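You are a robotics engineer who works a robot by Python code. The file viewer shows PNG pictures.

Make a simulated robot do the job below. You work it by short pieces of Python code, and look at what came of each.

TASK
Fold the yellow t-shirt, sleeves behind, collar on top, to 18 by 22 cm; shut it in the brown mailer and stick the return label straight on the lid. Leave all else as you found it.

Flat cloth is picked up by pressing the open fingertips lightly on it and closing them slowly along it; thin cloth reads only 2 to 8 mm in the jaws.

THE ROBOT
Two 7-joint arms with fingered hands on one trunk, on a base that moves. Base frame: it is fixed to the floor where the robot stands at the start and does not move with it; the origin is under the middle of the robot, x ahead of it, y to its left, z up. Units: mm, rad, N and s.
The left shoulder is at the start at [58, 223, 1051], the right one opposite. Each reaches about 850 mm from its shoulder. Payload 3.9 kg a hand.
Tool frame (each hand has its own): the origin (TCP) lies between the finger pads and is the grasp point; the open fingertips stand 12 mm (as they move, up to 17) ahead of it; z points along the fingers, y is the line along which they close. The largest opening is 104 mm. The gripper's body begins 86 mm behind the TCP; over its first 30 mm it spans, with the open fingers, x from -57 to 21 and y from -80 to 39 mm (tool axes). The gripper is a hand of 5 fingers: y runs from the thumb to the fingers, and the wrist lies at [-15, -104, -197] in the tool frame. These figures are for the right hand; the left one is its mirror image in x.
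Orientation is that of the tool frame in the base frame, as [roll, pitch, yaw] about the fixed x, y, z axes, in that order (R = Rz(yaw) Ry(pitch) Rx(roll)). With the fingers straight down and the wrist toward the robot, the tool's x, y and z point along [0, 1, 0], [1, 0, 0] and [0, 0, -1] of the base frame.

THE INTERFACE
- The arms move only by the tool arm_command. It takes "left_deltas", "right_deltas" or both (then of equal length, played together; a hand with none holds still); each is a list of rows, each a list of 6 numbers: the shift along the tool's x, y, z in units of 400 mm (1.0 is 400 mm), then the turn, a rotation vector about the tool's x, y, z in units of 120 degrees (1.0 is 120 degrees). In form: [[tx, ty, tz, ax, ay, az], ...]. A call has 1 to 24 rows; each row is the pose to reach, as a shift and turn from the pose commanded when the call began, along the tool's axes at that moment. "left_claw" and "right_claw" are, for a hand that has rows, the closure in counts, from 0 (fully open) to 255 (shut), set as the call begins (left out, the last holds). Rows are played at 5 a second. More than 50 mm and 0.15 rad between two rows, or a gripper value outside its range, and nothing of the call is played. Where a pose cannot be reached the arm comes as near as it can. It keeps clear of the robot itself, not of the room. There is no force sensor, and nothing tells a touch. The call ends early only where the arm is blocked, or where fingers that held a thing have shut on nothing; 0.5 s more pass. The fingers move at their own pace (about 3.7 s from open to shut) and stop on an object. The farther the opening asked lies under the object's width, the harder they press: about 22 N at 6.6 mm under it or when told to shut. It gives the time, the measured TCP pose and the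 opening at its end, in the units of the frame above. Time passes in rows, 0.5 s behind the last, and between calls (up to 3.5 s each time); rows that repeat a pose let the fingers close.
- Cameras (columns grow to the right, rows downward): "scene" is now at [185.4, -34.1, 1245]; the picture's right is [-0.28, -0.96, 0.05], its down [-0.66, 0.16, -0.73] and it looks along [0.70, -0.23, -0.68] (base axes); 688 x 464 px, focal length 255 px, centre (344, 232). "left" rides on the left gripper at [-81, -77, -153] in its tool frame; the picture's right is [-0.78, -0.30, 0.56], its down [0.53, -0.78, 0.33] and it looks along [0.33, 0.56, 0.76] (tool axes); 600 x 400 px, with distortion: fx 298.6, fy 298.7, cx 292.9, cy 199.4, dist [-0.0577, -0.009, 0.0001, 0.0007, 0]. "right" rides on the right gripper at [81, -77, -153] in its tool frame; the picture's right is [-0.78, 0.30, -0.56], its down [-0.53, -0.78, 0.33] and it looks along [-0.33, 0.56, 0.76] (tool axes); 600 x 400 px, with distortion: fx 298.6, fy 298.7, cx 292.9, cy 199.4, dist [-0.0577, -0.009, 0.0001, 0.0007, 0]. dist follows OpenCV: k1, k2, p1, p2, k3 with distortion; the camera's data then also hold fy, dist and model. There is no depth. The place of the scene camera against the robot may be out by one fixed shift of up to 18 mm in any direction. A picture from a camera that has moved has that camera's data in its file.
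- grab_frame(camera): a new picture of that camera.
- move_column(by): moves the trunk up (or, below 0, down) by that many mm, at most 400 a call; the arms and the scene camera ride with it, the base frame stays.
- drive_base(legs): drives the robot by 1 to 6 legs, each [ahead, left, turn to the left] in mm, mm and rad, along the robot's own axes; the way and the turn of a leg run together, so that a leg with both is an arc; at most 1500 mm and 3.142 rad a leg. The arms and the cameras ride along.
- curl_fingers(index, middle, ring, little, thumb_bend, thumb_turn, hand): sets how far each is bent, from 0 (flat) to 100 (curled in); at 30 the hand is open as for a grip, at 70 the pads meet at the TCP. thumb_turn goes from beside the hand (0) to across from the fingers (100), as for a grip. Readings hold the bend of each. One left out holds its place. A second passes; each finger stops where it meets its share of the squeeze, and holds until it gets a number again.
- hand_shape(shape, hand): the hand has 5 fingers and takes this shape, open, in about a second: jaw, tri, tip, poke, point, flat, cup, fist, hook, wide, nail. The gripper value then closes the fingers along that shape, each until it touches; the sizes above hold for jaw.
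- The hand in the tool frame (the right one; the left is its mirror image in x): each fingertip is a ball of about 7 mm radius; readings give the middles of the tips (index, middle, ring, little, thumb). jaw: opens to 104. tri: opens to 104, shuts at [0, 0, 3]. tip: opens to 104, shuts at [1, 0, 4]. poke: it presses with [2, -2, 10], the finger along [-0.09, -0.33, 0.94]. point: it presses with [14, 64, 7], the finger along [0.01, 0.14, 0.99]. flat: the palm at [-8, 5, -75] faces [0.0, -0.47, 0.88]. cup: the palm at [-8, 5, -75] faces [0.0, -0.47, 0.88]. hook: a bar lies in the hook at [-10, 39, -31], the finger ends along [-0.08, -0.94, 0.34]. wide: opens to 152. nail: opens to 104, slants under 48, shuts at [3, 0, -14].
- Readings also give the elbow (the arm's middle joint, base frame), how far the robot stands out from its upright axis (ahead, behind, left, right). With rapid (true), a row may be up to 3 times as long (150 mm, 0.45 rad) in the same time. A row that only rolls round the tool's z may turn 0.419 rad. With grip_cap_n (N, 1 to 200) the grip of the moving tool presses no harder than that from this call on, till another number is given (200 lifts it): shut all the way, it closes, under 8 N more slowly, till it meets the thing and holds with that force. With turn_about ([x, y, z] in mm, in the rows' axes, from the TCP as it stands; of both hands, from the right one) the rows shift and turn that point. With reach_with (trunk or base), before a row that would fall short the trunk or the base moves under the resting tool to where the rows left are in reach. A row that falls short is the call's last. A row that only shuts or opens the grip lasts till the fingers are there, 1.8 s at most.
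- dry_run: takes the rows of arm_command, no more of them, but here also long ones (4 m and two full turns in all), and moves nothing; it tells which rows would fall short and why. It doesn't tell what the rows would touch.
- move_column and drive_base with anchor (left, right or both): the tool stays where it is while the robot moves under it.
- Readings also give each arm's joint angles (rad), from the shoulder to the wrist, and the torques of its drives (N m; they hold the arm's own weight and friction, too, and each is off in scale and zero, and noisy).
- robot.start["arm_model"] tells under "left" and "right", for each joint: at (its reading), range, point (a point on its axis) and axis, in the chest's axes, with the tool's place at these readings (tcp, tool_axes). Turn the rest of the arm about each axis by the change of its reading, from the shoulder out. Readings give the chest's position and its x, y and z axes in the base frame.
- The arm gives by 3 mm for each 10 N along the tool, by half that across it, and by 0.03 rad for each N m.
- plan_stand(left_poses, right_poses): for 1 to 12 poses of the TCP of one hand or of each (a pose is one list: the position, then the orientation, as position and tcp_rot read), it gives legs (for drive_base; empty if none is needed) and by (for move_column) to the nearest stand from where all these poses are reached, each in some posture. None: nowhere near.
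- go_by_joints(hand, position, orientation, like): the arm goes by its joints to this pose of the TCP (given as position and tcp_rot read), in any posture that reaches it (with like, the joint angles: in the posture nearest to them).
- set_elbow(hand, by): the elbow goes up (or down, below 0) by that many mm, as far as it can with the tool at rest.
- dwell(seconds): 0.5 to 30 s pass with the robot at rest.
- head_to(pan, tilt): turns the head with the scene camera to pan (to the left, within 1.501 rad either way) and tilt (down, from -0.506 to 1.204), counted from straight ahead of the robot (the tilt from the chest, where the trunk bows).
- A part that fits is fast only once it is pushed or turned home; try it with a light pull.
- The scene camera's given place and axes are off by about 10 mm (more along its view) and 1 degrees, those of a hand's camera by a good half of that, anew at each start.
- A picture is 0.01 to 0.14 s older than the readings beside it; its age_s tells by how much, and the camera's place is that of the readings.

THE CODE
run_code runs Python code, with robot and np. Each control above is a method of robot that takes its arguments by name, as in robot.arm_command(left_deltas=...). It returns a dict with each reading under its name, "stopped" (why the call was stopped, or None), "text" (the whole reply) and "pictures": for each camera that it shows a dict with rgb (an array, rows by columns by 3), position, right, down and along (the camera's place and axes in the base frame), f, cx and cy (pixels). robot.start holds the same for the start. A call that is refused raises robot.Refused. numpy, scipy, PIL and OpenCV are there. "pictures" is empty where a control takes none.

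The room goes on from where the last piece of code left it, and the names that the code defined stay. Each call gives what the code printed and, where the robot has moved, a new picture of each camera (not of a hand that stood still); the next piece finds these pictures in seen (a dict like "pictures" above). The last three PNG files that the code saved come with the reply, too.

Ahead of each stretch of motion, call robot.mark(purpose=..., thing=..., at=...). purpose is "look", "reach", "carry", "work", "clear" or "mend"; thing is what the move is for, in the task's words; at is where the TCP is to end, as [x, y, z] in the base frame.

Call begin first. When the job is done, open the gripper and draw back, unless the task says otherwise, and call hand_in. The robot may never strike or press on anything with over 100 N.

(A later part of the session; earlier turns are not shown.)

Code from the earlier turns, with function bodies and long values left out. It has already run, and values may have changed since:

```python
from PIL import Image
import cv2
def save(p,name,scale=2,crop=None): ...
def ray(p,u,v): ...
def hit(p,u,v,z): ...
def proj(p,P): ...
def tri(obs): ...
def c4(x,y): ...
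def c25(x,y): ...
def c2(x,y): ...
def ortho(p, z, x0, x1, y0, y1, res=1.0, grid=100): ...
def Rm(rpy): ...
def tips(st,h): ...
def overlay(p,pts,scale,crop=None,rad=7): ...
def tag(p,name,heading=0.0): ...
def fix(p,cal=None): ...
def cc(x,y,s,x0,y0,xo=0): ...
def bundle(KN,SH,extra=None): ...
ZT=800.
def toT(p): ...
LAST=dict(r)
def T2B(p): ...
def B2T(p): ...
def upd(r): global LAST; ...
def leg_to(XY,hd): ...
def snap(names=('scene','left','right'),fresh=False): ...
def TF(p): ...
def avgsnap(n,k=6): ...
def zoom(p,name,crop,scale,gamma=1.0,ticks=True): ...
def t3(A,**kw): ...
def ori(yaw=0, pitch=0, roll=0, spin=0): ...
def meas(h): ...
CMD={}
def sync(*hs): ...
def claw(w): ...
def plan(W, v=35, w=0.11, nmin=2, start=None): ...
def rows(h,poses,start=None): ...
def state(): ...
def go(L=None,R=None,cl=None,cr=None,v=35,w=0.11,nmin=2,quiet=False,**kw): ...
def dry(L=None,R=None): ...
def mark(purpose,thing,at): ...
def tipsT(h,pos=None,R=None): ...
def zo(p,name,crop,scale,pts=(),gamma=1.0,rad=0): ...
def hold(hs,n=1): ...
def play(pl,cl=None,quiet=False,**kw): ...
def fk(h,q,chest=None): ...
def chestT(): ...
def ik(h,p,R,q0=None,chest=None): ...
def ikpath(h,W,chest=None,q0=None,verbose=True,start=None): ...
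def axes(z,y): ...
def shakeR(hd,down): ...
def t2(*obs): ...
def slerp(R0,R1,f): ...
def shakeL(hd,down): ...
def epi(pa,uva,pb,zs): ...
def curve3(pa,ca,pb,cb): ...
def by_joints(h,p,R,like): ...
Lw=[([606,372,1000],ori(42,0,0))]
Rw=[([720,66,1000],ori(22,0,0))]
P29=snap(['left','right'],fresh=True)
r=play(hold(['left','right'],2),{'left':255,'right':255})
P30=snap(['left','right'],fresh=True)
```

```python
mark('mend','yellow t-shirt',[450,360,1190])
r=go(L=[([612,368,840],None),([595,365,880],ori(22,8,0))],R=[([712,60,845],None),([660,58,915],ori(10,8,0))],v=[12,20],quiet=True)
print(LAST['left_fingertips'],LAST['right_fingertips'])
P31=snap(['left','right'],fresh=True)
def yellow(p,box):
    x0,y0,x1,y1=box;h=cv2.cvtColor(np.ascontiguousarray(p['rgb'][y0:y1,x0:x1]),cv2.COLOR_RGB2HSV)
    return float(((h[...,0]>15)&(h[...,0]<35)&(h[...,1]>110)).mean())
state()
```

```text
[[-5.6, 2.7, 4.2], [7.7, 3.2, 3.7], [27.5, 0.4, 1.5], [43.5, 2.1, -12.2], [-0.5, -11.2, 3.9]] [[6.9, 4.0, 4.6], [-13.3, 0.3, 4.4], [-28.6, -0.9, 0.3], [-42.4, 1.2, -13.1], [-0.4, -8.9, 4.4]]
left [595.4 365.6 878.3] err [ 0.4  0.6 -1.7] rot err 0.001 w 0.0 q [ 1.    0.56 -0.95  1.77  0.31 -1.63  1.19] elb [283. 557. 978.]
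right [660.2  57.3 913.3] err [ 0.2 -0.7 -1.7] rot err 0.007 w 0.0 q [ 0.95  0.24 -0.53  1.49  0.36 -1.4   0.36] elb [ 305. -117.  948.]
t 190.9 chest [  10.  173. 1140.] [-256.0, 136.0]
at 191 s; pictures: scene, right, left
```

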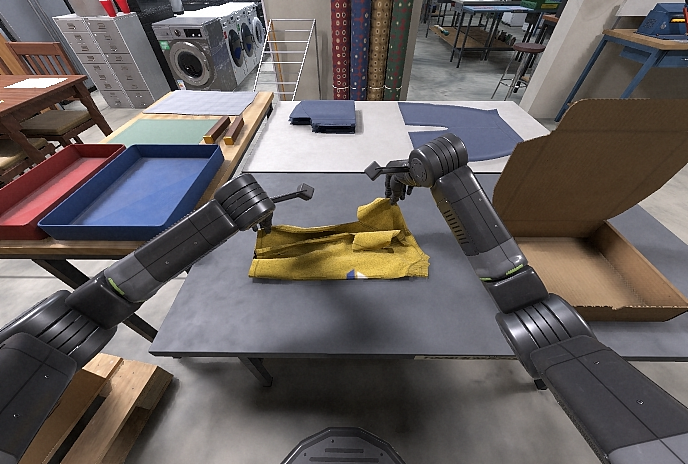

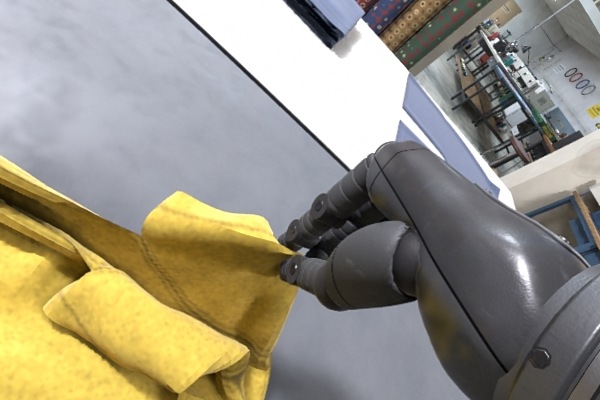

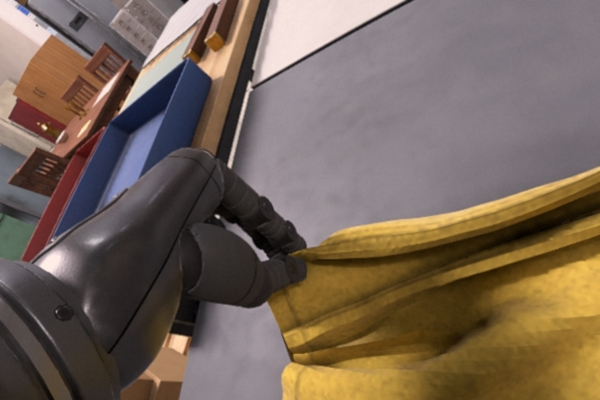

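```python
r=upd(robot.move_column(by=120));sync();state()
Lw=[([530,362,1110],ori(8,15,0)),([440,362,1215],ori(0,25,-10))]
Rw=[([545,54,1185],ori(3,15,-5)),([440,52,1300],ori(0,25,-15))]
r=dry(L=Lw,R=Rw)
if 'every row is in reach' in r['text']:
    r=go(L=Lw,R=Rw,v=24,w=0.1)
    P32=snap(fresh=True);A32={k:TF(v) for k,v in P32.items()}
    zo(A32['scene'],'a.png',(190,110,490,370),4.5,gamma=0.6)
```

```text
left [595.7 364.7 997.4] err [0. 0. 0.] rot err 0.000 w 0.0 q [ 0.72  0.31 -0.56  1.68  0.02 -1.64  0.84] elb [ 249.  486. 1036.]
right [ 660.5   58.2 1033.3] err [0. 0. 0.] rot err 0.000 w 0.0 q [ 0.89  0.15 -0.44  1.39  0.29 -1.38  0.26] elb [ 291.  -89. 1069.]
t 193.3 chest [  -9.  173. 1260.] [-376.0, 16.0]
every row is in reach
left fingertips at the last pose, as now bent (base frame): [[293.0, 487.0, 1215.0], [289.0, 501.0, 1213.0], [280.0, 517.0, 1211.0], [272.0, 533.0, 1221.0], [280.0, 488.0, 1208.0]]
right fingertips at the last pose, as now bent (base frame): [[399.0, 206.0, 1296.0], [400.0, 186.0, 1300.0], [401.0, 172.0, 1305.0], [400.0, 160.0, 1322.0], [390.0, 195.0, 1293.0]]
left [ 439.6  361.8 1215.8] err [-0.4 -0.2  0.8] rot err 0.005 w 0.0 q [ 0.84  0.6  -0.25  2.46  0.65 -1.88  0.8 ] elb [ 245.  577. 1095.]
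right [ 439.9   50.1 1299.2] err [-0.1 -1.9 -0.8] rot err 0.006 w 0.0 q [ 1.93  0.56 -1.28  2.21  0.97 -2.01  1.32] elb [ 295. -209. 1368.]
t 197.5 chest [ -10.  173. 1261.] [-376.0, 16.0]
at 199 s; pictures: scene, right, left, a.png
```

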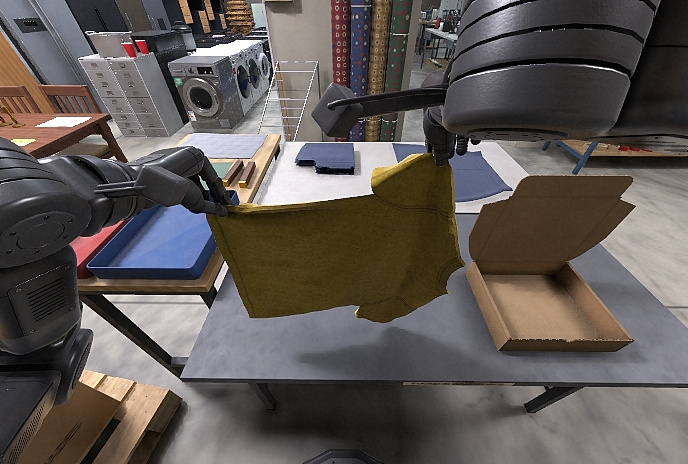

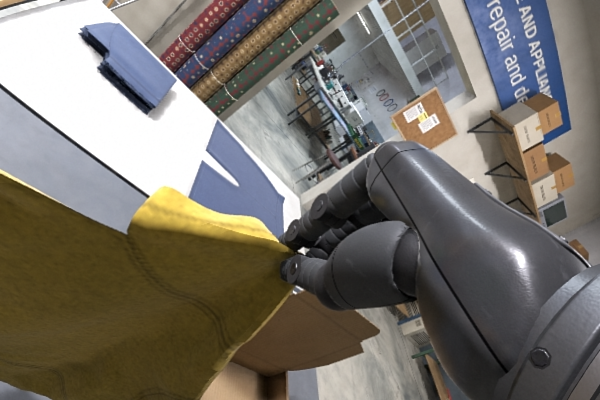

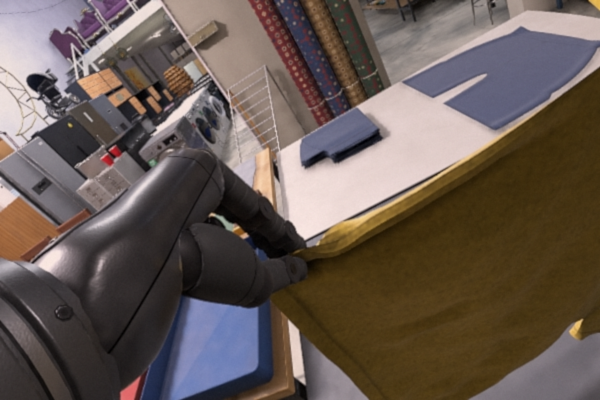

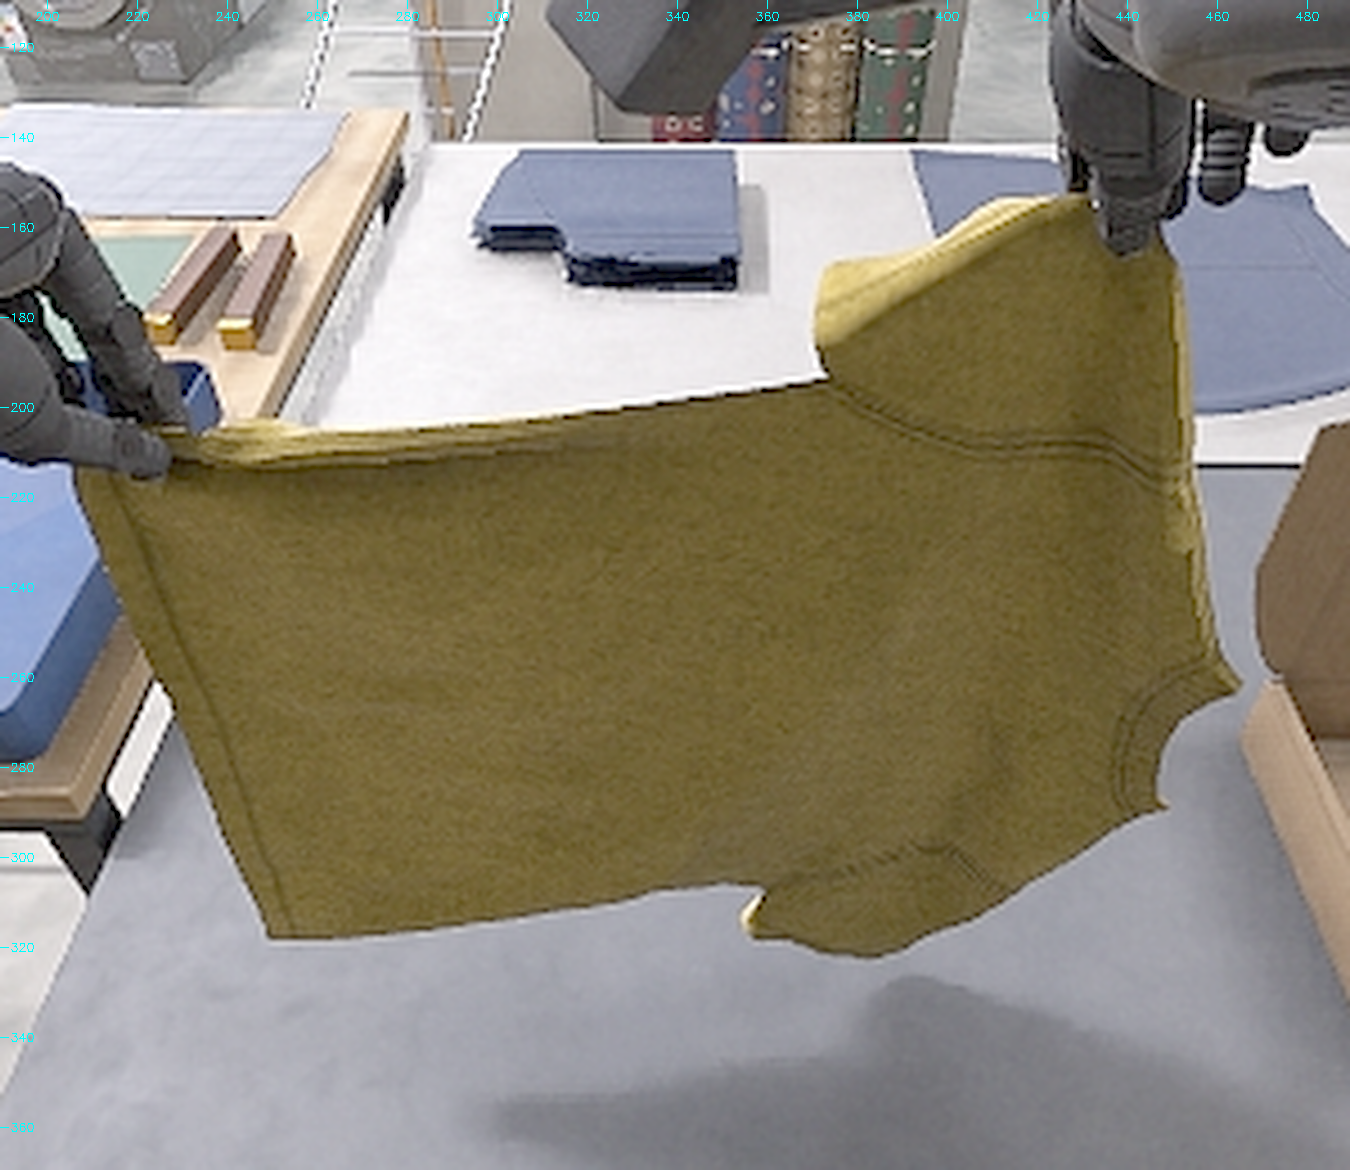

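```python
Lw=[([420,362,1170],ori(0,25,-10)),([530,362,1055],ori(0,26,-8)),([650,362,935],ori(0,30,-5)),([744,362,840],ori(0,34,0))]
Rw=[([420,52,1255],ori(0,28,-15)),([530,52,1140],ori(0,28,-12)),([650,52,1020],ori(0,32,-8)),([757,52,915],ori(0,38,0))]
ikpath('left',Lw);ikpath('right',Rw)
r=dry(L=Lw,R=Rw)
if 'every row is in reach' in r['text']:
    mark('work','yellow t-shirt',[744,362,840])
    r=go(L=Lw,R=Rw,v=[25,42,40,28],w=0.1)
    P33={k:avgsnap(k,3) for k in ('scene','left','right')};A33={k:TF(v) for k,v in P33.items()}
    Image.fromarray(ortho(A33['scene'],ZT+5,330,880,-100,450,0.5,50)).save('c.png')
```

```text
left [ 420.  362. 1170.] err 16.7 q [ 1.02  1.06 -0.71  2.48  0.78 -1.46  1.18] margin 0.03 j4 elb [ 181.  677. 1184.] wr [ 311.  407. 1283.]
left [ 530.  362. 1055.] err 0.1 q [ 0.83  0.94 -0.96  2.16  0.29 -1.11  1.2 ] margin 0.35 j4 elb [ 187.  653. 1131.] wr [ 400.  398. 1158.]
left [650. 362. 935.] err 0.0 q [ 0.77  0.65 -1.03  1.53 -0.03 -0.72  1.22] margin 0.98 j4 elb [ 224.  581. 1074.] wr [ 513.  390. 1030.]
left [744. 362. 840.] err 0.0 q [ 0.83  0.22 -0.91  0.67 -0.68 -0.31  1.57] margin 0.62 j2 elb [ 274.  454. 1052.] wr [599. 377. 927.]
right [ 420.   52. 1255.] err 0.1 q [ 2.42  0.53 -1.91  2.37  1.11 -1.63  1.76] margin 0.14 j4 elb [ 225. -197. 1478.] wr [ 286.   77. 1356.]
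right [ 530.   52. 1140.] err 0.0 q [ 1.9   0.57 -1.93  2.12  0.58 -1.54  1.67] margin 0.39 j4 elb [ 301. -209. 1348.] wr [ 395.   69. 1242.]
right [ 650.   52. 1020.] err 0.0 q [ 1.34  0.52 -1.66  1.63  0.1  -1.21  1.52] margin 0.80 j6 elb [ 313. -195. 1193.] wr [ 508.   59. 1113.]
right [757.  52. 915.] err 0.0 q [ 1.07  0.26 -1.45  0.85 -0.37 -0.6   1.77] margin 0.66 j2 elb [ 311. -113. 1110.] wr [606.  37. 992.]
left hand would fall short: row 1 (row 1: joint 4 at its end (1 is at the shoulder); short by 24.0 mm and 0.0 rad; another posture of the arm reaches the last pose; with reach_with the robot looks for a place from which the rows are in reach)
left fingertips at the last pose, as now bent (base frame): [[578.0, 594.0, 839.0], [573.0, 608.0, 839.0], [563.0, 623.0, 840.0], [552.0, 636.0, 852.0], [565.0, 595.0, 832.0]]
right fingertips at the last pose, as now bent (base frame): [[696.0, 319.0, 914.0], [700.0, 299.0, 913.0], [702.0, 284.0, 914.0], [701.0, 268.0, 927.0], [690.0, 309.0, 908.0]]
at 200 s; pictures: scene
```

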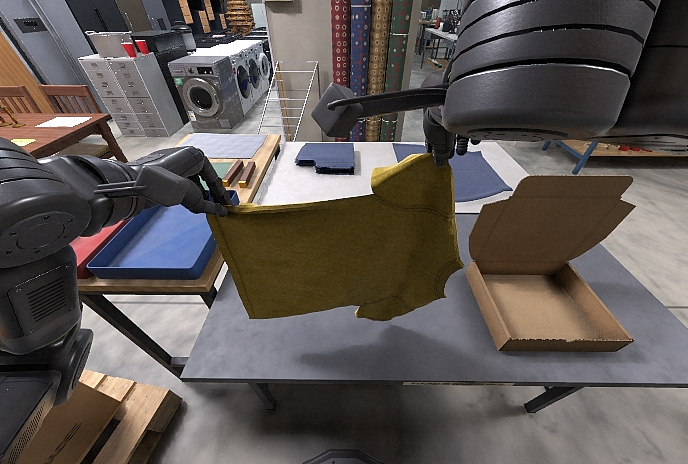

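```python
Lw=[([442,362,1150],ori(0,20,-10)),([535,362,1052],ori(0,24,-8)),([650,362,935],ori(0,30,-5)),([744,362,840],ori(0,34,0))]
Rw=[([438,52,1235],ori(0,26,-15)),([535,52,1137],ori(0,28,-12)),([650,52,1020],ori(0,32,-8)),([757,52,915],ori(0,38,0))]
r=dry(L=Lw,R=Rw)
if 'every row is in reach' in r['text']:
    mark('work','yellow t-shirt',[744,362,840])
    r=go(L=Lw,R=Rw,v=[28,42,40,28],w=0.1)
    P33={k:avgsnap(k,3) for k in ('scene','left','right')};A33={k:TF(v) for k,v in P33.items()}
    Image.fromarray(ortho(A33['scene'],ZT+5,330,880,-100,450,0.5,50)).save('c.png')
```

```text
every row is in reach
left fingertips at the last pose, as now bent (base frame): [[578.0, 594.0, 839.0], [573.0, 608.0, 839.0], [563.0, 623.0, 840.0], [552.0, 636.0, 852.0], [565.0, 595.0, 832.0]]
right fingertips at the last pose, as now bent (base frame): [[696.0, 319.0, 914.0], [700.0, 299.0, 913.0], [702.0, 284.0, 914.0], [701.0, 268.0, 927.0], [690.0, 309.0, 908.0]]
left [743.3 363.  841.5] err [-0.7  1.   1.5] rot err 0.005 w 0.0 q [ 0.7   0.08 -0.32  0.72 -0.49 -0.2   0.8 ] elb [ 253.  417. 1024.]
right [758.3  52.4 916.5] err [1.3 0.4 1.5] rot err 0.004 w 0.0 q [ 1.25  0.25 -1.88  0.87 -0.23 -0.66  2.05] elb [ 331. -114. 1154.]
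t 204.5 chest [  -9.  173. 1262.] [-376.0, 16.0]
at 205 s; pictures: scene, right, left, c.png
```

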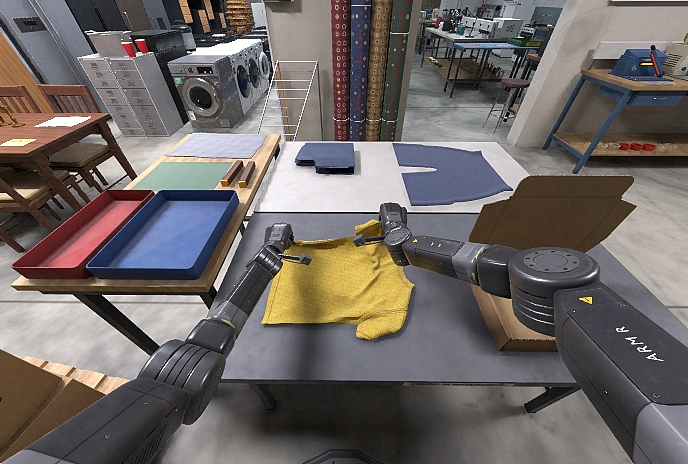

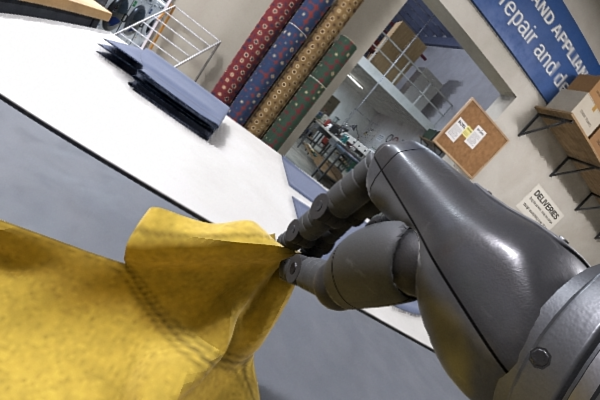

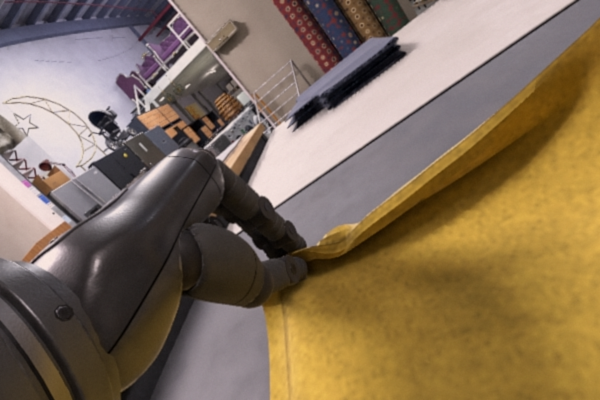

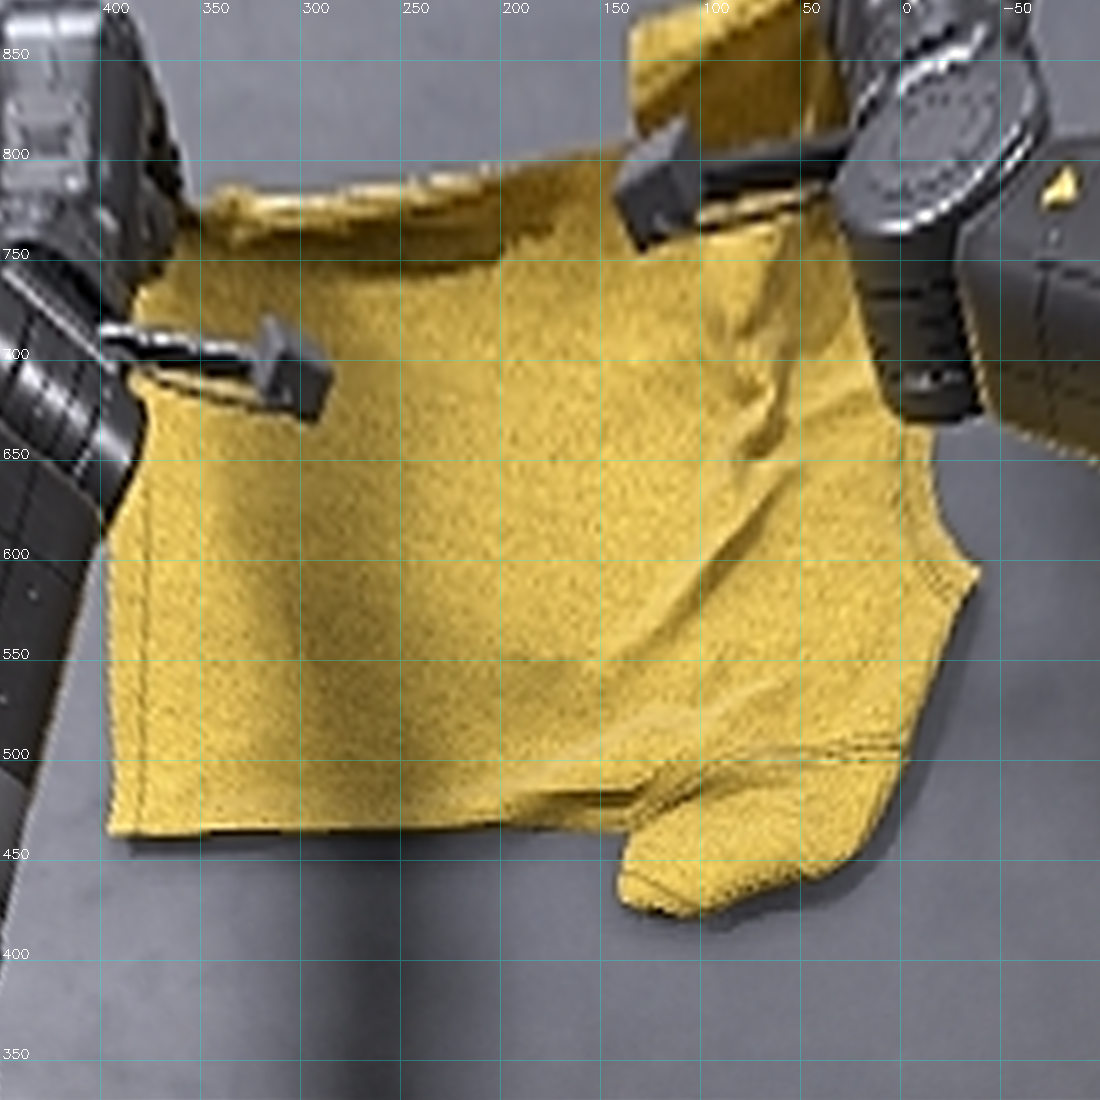

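```python
Lw=[([725,362,852],ori(0,36,0)),([700,362,848],ori(0,40,0)),([680,362,828],ori(0,42,0))]
Rw=[([715,53,935],ori(0,40,0)),([650,54,912],ori(0,42,0)),([605,55,838],ori(0,42,0))]
r=dry(L=Lw,R=Rw)
if 'every row is in reach' in r['text']:
    mark('work','yellow t-shirt',[605,55,838])
    r=go(L=Lw,R=Rw,v=18,w=0.09)
    P34={k:avgsnap(k,3) for k in ('scene','left','right')};A34={k:TF(v) for k,v in P34.items()}
    Image.fromarray(ortho(A34['scene'],ZT+10,380,830,-100,450,0.5,50)).save('c.png')
```

```text
every row is in reach
left fingertips at the last pose, as now bent (base frame): [[519.0, 572.0, 828.0], [513.0, 586.0, 828.0], [503.0, 601.0, 828.0], [491.0, 614.0, 839.0], [507.0, 574.0, 819.0]]
right fingertips at the last pose, as now bent (base frame): [[553.0, 270.0, 837.0], [556.0, 254.0, 835.0], [559.0, 234.0, 837.0], [557.0, 218.0, 849.0], [546.0, 260.0, 830.0]]
left [678.7 362.4 828.9] err [-1.3  0.4  0.9] rot err 0.007 w 0.0 q [ 0.39  0.01 -0.08  1.05 -0.74 -0.09  0.79] elb [172. 397. 968.]
right [605.6  54.2 838.6] err [ 0.6 -0.8  0.6] rot err 0.002 w 0.0 q [ 1.06  0.44 -1.98  1.38 -0.51 -1.15  2.21] elb [ 290. -172. 1107.]
t 207.7 chest [ -10.  172. 1262.] [-376.0, 16.0]
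at 208 s; pictures: scene, right, left, c.png
```

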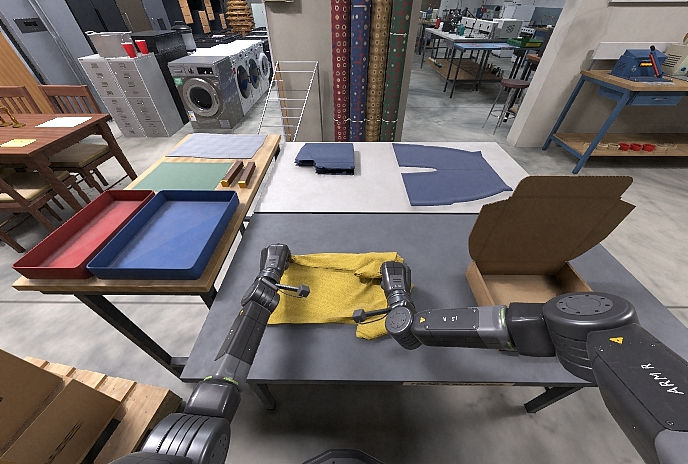

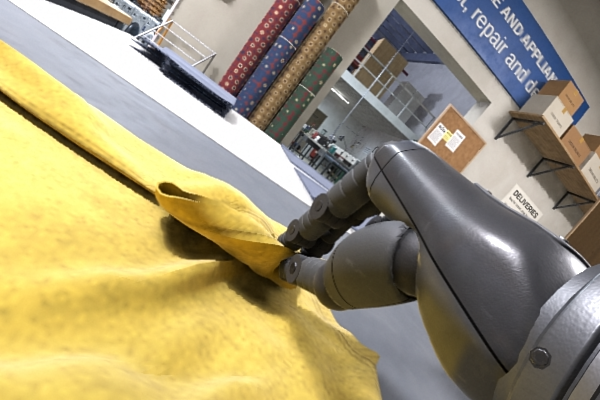

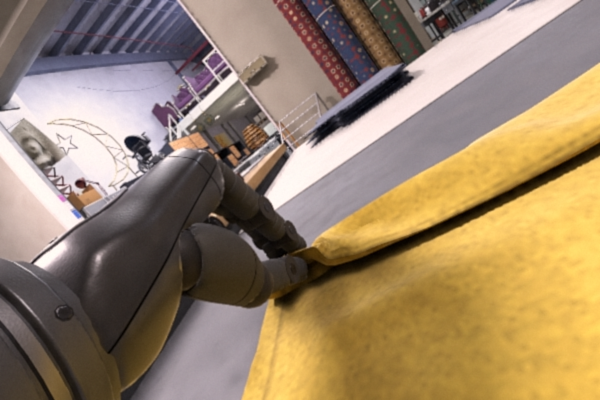

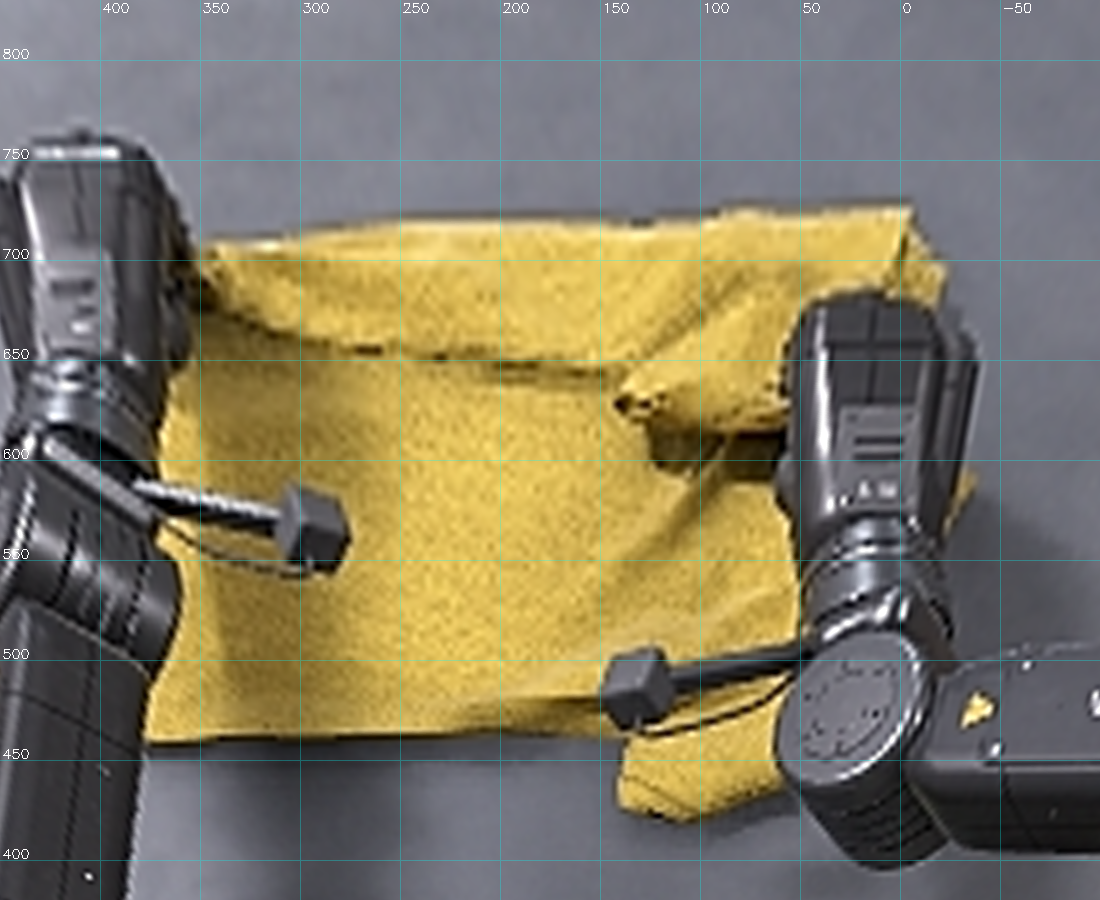

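```python
r=go(L=[([671,362,824],None)],R=[([597,55,828],None)],v=8,quiet=True)
mark('clear','yellow t-shirt',[560,55,860])
def still(h,dps): return [(CMD[h][0]+np.array(d,float),CMD[h][1]) for d in dps]
d=[[0,0,0],[0,0,1],[0,0,3],[0,0,6],[0,0,9],[0,0,11],[0,0,12],[0,0,12],[-4,0,12],[-12,0,13],[-22,0,16],[-32,0,24],[-38,0,32]]
r=play({'left':still('left',d),'right':still('right',d)},{'left':claw(42),'right':claw(42)})
```

```text
left [632.1 363.  857.2] err [-0.9  1.   1.2] rot err 0.007 w 42.2 q [ 0.25  0.15 -0.26  1.38 -0.59 -0.3   0.81] elb [125. 441. 951.]
right [559.9  55.  859.9] err [ 0.9 -0.  -0.1] rot err 0.002 w 41.8 q [ 1.07  0.52 -1.98  1.61 -0.51 -1.29  2.13] elb [ 281. -197. 1113.]
t 213.6 chest [ -10.  173. 1261.] [-376.0, 16.0]
at 214 s; pictures: scene, right, left
```

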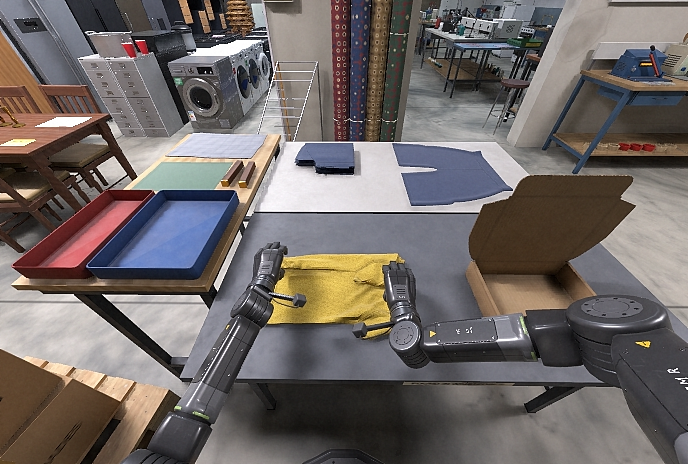

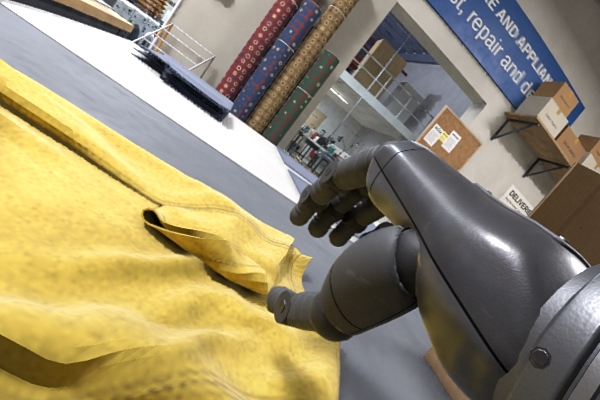

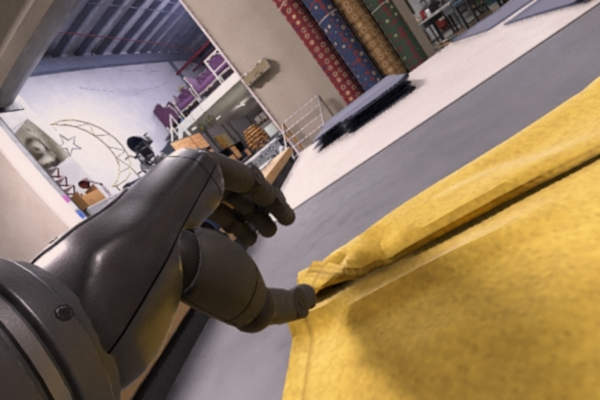

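```python
Lw=[([560,370,885],ori(-20,20,0)),([474,374,880],ori(-42,1,0))];Rw=[([505,60,885],ori(8,20,0)),([438,68,880],ori(15,2,0))]
r=dry(L=Lw,R=Rw)
if 'every row is in reach' in r['text']:
    mark('reach','yellow t-shirt',[438,68,812])
    r=go(L=Lw,R=Rw,v=30,w=0.12,cl=claw(37))
    P35={k:avgsnap(k,3) for k in ('scene','left','right')};A35={k:TF(v) for k,v in P35.items()}
    Image.fromarray(ortho(A35['left'],ZT+5,400,600,260,460,0.25,20)).save('a.png')
    Image.fromarray(ortho(A35['right'],ZT+12,380,580,-20,180,0.25,20)).save('b.png')
    Image.fromarray(ortho(A35['scene'],ZT+10,380,830,-100,450,0.5,50)).save('c.png')
```

```text
every row is in reach
left fingertips at the last pose, as now bent (base frame): [[338.0, 499.0, 878.0], [345.0, 515.0, 878.0], [351.0, 531.0, 882.0], [358.0, 543.0, 894.0], [287.0, 526.0, 878.0]]
right fingertips at the last pose, as now bent (base frame): [[408.0, 236.0, 877.0], [418.0, 222.0, 877.0], [428.0, 209.0, 881.0], [438.0, 197.0, 893.0], [365.0, 198.0, 876.0]]
left [473.7 375.  880.7] err [-0.3  1.   0.7] rot err 0.005 w 34.8 q [ 0.75  0.95 -1.08  1.81  1.05 -0.81  0.05] elb [ 174.  652. 1118.]
right [438.8  66.8 880. ] err [ 0.8 -1.2 -0. ] rot err 0.004 w 41.8 q [ 1.43  0.68 -2.06  2.03  0.4  -1.    1.61] elb [ 290. -242. 1215.]
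t 216.9 chest [ -10.  173. 1261.] [-376.0, 16.0]
at 217 s; pictures: scene, right, left, a.png, b.png, c.png
```

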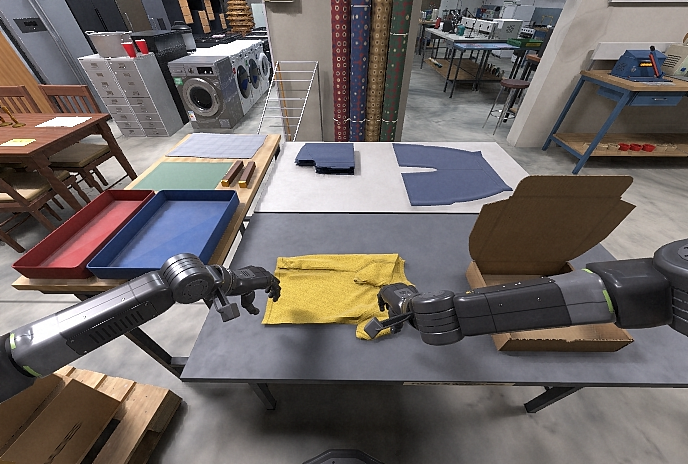

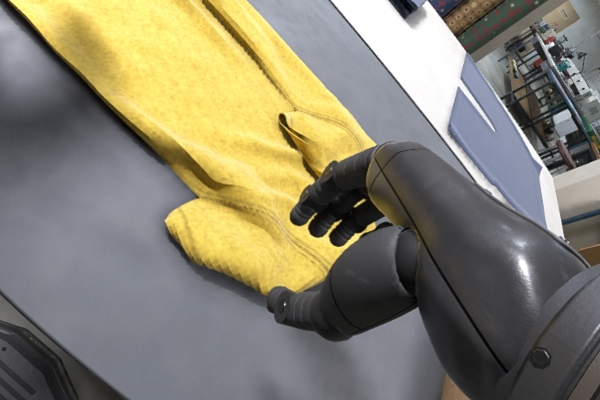

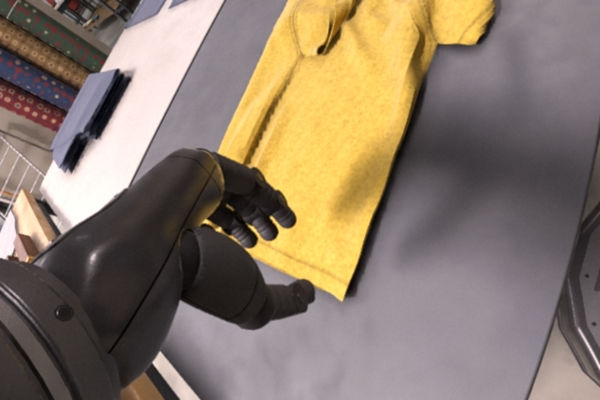

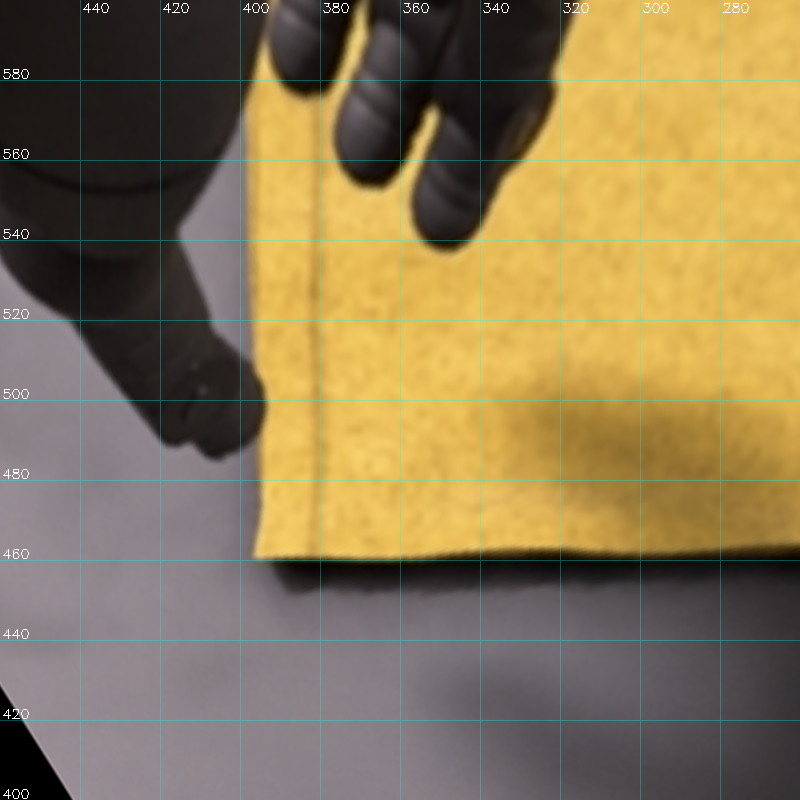

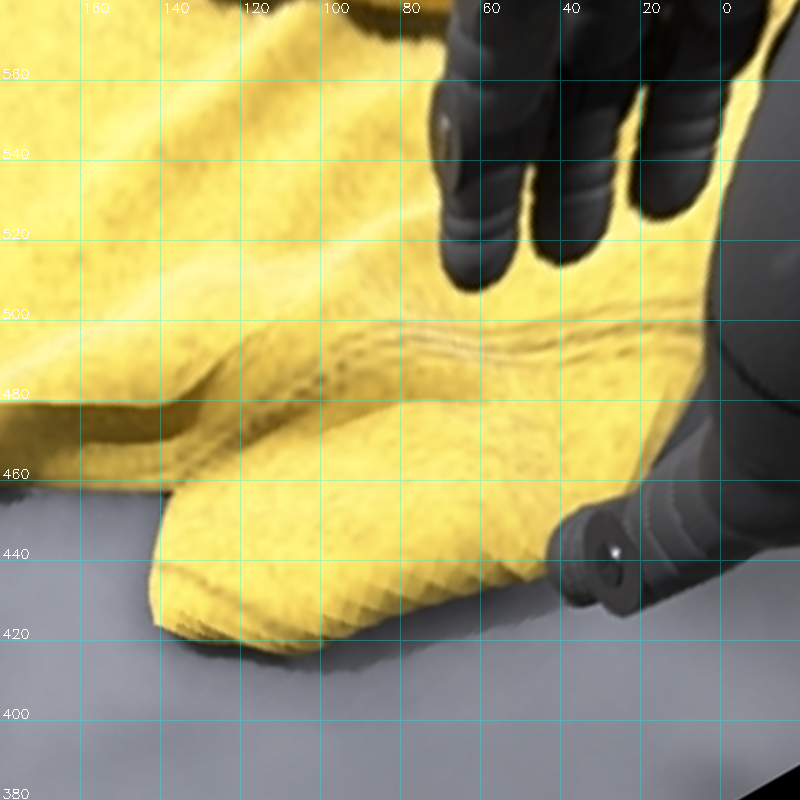

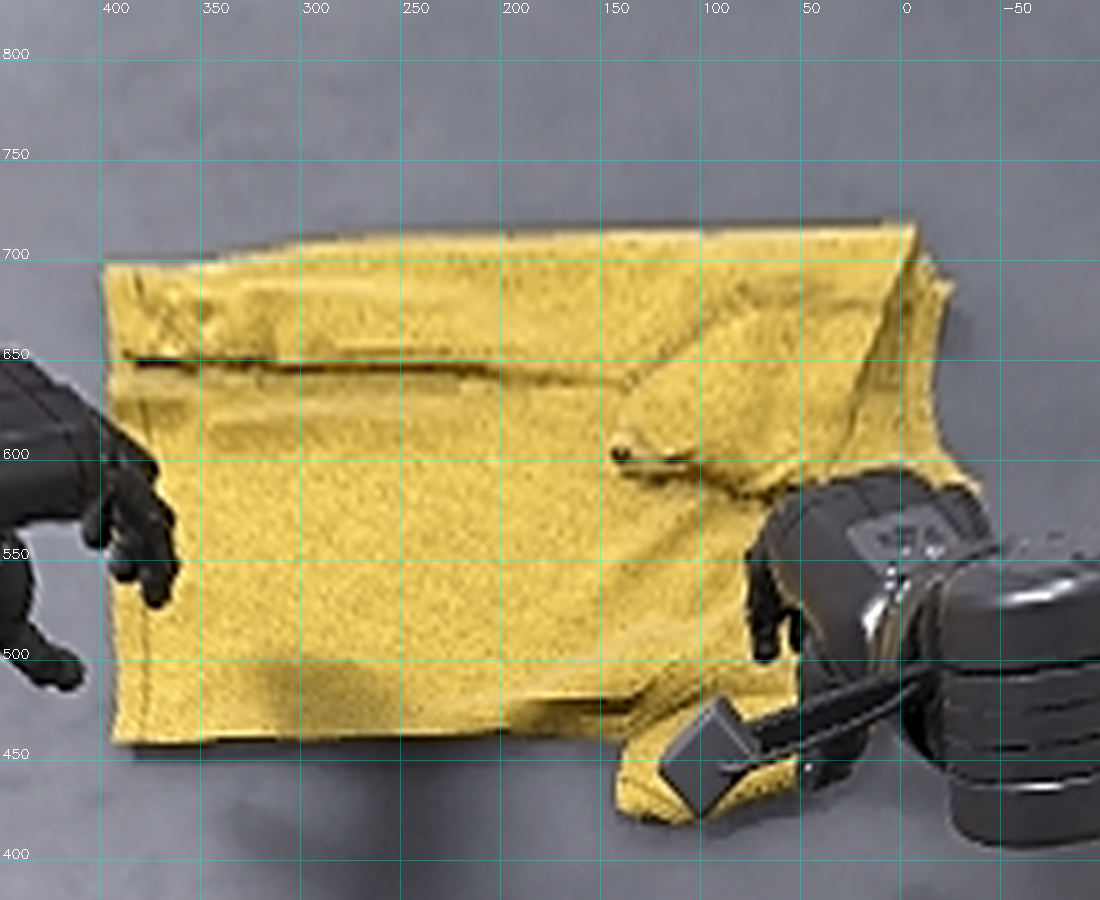

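```python
import inspect
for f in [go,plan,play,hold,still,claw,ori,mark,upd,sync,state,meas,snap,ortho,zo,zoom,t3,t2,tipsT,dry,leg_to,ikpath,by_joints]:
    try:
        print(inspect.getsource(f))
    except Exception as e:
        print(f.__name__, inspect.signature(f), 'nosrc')
state()
P=snap(['scene','left','right'])
print(type(P))
```

```text
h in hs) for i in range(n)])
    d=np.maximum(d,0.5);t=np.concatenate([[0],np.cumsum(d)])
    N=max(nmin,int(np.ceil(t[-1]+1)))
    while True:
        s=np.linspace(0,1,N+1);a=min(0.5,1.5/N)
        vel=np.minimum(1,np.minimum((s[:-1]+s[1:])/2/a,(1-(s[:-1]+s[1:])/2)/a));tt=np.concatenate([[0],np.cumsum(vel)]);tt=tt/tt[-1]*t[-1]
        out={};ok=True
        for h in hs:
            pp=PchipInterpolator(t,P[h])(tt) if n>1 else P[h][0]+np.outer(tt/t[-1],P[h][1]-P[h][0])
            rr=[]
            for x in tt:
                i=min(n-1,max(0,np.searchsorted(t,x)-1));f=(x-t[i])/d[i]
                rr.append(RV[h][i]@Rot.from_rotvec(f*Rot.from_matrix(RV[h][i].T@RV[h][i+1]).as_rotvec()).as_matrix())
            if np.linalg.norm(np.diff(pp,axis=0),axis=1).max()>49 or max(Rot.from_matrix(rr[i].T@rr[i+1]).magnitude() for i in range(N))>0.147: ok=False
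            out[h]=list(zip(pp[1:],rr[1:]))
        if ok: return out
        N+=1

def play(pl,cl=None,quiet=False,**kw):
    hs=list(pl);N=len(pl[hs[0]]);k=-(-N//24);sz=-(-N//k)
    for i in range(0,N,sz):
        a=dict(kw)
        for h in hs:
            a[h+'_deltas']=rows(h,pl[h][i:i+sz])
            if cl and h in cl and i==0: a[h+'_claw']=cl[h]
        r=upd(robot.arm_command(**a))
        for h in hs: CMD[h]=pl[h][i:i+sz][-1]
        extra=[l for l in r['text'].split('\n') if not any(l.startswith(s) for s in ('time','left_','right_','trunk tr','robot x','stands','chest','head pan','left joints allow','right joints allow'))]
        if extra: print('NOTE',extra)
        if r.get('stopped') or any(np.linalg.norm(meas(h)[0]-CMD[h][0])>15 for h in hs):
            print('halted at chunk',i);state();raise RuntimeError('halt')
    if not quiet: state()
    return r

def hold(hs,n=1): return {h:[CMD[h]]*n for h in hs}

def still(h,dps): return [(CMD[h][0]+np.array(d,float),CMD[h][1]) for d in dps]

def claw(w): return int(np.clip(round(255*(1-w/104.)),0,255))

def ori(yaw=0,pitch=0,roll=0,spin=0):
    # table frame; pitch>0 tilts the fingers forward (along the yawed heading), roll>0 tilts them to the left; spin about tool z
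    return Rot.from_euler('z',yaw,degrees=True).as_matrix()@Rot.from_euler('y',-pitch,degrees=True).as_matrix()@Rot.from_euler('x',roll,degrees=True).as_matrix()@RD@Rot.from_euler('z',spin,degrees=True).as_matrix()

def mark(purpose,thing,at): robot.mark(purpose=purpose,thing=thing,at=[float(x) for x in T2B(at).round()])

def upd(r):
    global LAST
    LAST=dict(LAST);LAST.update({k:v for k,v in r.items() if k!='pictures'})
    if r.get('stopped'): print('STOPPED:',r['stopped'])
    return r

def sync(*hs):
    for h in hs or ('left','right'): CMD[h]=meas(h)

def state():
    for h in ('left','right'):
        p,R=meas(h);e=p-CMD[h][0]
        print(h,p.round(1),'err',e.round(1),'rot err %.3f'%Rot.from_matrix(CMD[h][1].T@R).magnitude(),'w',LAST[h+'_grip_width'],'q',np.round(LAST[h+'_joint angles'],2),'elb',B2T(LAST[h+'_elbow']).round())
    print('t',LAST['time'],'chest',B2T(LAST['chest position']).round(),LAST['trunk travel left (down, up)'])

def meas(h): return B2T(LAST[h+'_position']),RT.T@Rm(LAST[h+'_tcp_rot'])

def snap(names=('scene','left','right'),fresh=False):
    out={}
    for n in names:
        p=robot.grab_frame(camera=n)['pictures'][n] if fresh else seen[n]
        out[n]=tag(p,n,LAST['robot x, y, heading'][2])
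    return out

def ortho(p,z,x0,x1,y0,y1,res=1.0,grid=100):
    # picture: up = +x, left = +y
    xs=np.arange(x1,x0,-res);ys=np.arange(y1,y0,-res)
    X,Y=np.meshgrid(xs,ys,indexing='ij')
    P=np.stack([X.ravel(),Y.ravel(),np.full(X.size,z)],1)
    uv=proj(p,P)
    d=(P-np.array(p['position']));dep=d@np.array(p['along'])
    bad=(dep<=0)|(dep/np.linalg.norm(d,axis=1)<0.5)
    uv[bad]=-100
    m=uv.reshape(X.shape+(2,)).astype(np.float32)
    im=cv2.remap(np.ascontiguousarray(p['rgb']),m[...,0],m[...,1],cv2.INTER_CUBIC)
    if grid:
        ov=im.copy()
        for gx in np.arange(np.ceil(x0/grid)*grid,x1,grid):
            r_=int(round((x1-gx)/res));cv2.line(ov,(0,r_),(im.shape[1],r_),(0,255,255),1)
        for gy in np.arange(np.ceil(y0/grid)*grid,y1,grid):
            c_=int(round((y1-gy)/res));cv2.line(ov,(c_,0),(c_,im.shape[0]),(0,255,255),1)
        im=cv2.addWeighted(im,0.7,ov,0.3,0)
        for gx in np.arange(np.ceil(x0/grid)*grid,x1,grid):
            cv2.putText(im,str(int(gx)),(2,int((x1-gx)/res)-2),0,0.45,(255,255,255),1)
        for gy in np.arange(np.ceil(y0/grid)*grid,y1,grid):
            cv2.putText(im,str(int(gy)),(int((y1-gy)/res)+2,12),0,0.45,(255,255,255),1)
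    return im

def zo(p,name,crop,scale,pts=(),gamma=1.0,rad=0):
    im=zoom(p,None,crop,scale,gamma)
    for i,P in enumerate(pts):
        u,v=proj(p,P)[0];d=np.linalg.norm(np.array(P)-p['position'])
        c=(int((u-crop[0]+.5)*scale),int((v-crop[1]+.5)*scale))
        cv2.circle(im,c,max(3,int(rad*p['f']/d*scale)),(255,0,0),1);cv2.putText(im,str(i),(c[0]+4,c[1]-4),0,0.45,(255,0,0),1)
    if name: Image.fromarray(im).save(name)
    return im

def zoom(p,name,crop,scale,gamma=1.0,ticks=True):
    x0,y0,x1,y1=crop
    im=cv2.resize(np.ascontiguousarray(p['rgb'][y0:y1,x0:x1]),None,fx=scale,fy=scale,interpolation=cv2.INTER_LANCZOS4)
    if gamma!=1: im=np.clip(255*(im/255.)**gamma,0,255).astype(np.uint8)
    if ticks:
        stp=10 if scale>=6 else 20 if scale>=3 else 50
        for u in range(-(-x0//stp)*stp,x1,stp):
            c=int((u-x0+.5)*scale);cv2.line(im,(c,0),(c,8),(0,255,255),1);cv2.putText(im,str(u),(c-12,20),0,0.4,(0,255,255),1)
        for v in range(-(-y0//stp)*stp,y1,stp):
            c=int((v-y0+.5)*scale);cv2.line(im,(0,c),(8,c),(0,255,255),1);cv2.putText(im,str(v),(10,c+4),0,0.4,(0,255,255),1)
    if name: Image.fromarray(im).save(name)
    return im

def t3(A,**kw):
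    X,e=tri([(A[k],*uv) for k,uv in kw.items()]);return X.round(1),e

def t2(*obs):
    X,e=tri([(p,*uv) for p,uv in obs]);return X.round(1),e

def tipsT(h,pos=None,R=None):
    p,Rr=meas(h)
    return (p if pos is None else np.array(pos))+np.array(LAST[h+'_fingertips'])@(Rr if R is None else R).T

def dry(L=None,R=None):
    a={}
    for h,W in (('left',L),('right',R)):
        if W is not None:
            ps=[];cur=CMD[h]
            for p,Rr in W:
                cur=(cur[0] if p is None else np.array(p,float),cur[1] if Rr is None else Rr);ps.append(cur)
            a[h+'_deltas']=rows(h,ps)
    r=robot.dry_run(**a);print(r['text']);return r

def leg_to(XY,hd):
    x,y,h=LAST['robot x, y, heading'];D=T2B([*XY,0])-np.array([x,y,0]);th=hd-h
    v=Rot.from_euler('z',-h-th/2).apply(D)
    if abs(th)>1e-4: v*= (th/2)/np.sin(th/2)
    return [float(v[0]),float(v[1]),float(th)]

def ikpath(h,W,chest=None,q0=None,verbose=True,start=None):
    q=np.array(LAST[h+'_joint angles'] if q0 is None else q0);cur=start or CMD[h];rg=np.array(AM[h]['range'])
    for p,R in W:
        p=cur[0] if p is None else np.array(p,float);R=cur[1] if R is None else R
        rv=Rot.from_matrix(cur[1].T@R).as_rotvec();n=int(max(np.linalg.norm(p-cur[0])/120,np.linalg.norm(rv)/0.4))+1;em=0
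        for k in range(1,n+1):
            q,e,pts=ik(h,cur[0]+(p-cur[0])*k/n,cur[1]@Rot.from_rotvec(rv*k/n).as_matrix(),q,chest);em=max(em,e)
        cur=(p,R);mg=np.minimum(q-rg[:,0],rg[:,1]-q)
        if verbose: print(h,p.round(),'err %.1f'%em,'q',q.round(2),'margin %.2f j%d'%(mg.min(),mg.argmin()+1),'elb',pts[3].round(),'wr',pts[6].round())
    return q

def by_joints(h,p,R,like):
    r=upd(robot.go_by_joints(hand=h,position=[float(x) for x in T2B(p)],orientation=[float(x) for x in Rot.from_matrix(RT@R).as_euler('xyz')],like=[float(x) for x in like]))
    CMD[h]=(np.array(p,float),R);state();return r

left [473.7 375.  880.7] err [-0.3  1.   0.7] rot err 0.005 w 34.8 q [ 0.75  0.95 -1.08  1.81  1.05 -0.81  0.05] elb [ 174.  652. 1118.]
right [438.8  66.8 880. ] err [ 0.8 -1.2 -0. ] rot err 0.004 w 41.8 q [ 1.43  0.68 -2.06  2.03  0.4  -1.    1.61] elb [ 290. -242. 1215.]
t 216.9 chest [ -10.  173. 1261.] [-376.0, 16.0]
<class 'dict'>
at 217 s; pictures: none, as the robot has not moved
```

```python
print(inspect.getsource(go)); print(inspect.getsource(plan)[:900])
A=snap(['scene','left','right'],fresh=True)
A={k:TF(v) for k,v in A.items()}
Image.fromarray(ortho(A['scene'],803,300,900,-250,550,res=0.9)).save('o.png')
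zoom(A['left'],'l.png',(0,0,600,400),1.7)
zoom(A['right'],'r.png',(0,0,600,400),1.7)
print(tipsT('left').round(),tipsT('right').round())
```

```text
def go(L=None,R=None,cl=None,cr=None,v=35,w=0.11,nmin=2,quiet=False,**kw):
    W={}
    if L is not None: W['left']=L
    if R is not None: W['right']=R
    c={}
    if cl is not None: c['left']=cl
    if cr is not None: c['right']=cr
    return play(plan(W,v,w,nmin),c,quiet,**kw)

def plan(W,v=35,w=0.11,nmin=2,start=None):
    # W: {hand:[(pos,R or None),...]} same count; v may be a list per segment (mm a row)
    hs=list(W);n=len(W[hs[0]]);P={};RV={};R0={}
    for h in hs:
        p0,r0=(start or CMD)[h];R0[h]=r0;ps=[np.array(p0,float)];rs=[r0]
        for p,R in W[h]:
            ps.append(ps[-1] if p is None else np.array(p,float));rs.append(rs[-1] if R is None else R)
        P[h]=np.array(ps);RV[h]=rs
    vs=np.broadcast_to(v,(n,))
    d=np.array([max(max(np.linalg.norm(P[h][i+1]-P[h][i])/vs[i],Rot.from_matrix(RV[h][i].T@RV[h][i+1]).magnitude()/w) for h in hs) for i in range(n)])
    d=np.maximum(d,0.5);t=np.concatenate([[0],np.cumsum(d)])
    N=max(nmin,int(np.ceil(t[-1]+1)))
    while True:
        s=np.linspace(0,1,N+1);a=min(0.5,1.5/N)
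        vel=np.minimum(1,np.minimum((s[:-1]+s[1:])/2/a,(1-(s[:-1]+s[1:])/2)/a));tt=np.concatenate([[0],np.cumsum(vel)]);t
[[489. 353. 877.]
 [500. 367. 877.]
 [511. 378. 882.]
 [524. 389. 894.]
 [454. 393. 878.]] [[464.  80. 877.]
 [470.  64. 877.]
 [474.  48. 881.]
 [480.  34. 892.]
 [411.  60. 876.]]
at 217 s; pictures: o.png, l.png, r.png
```

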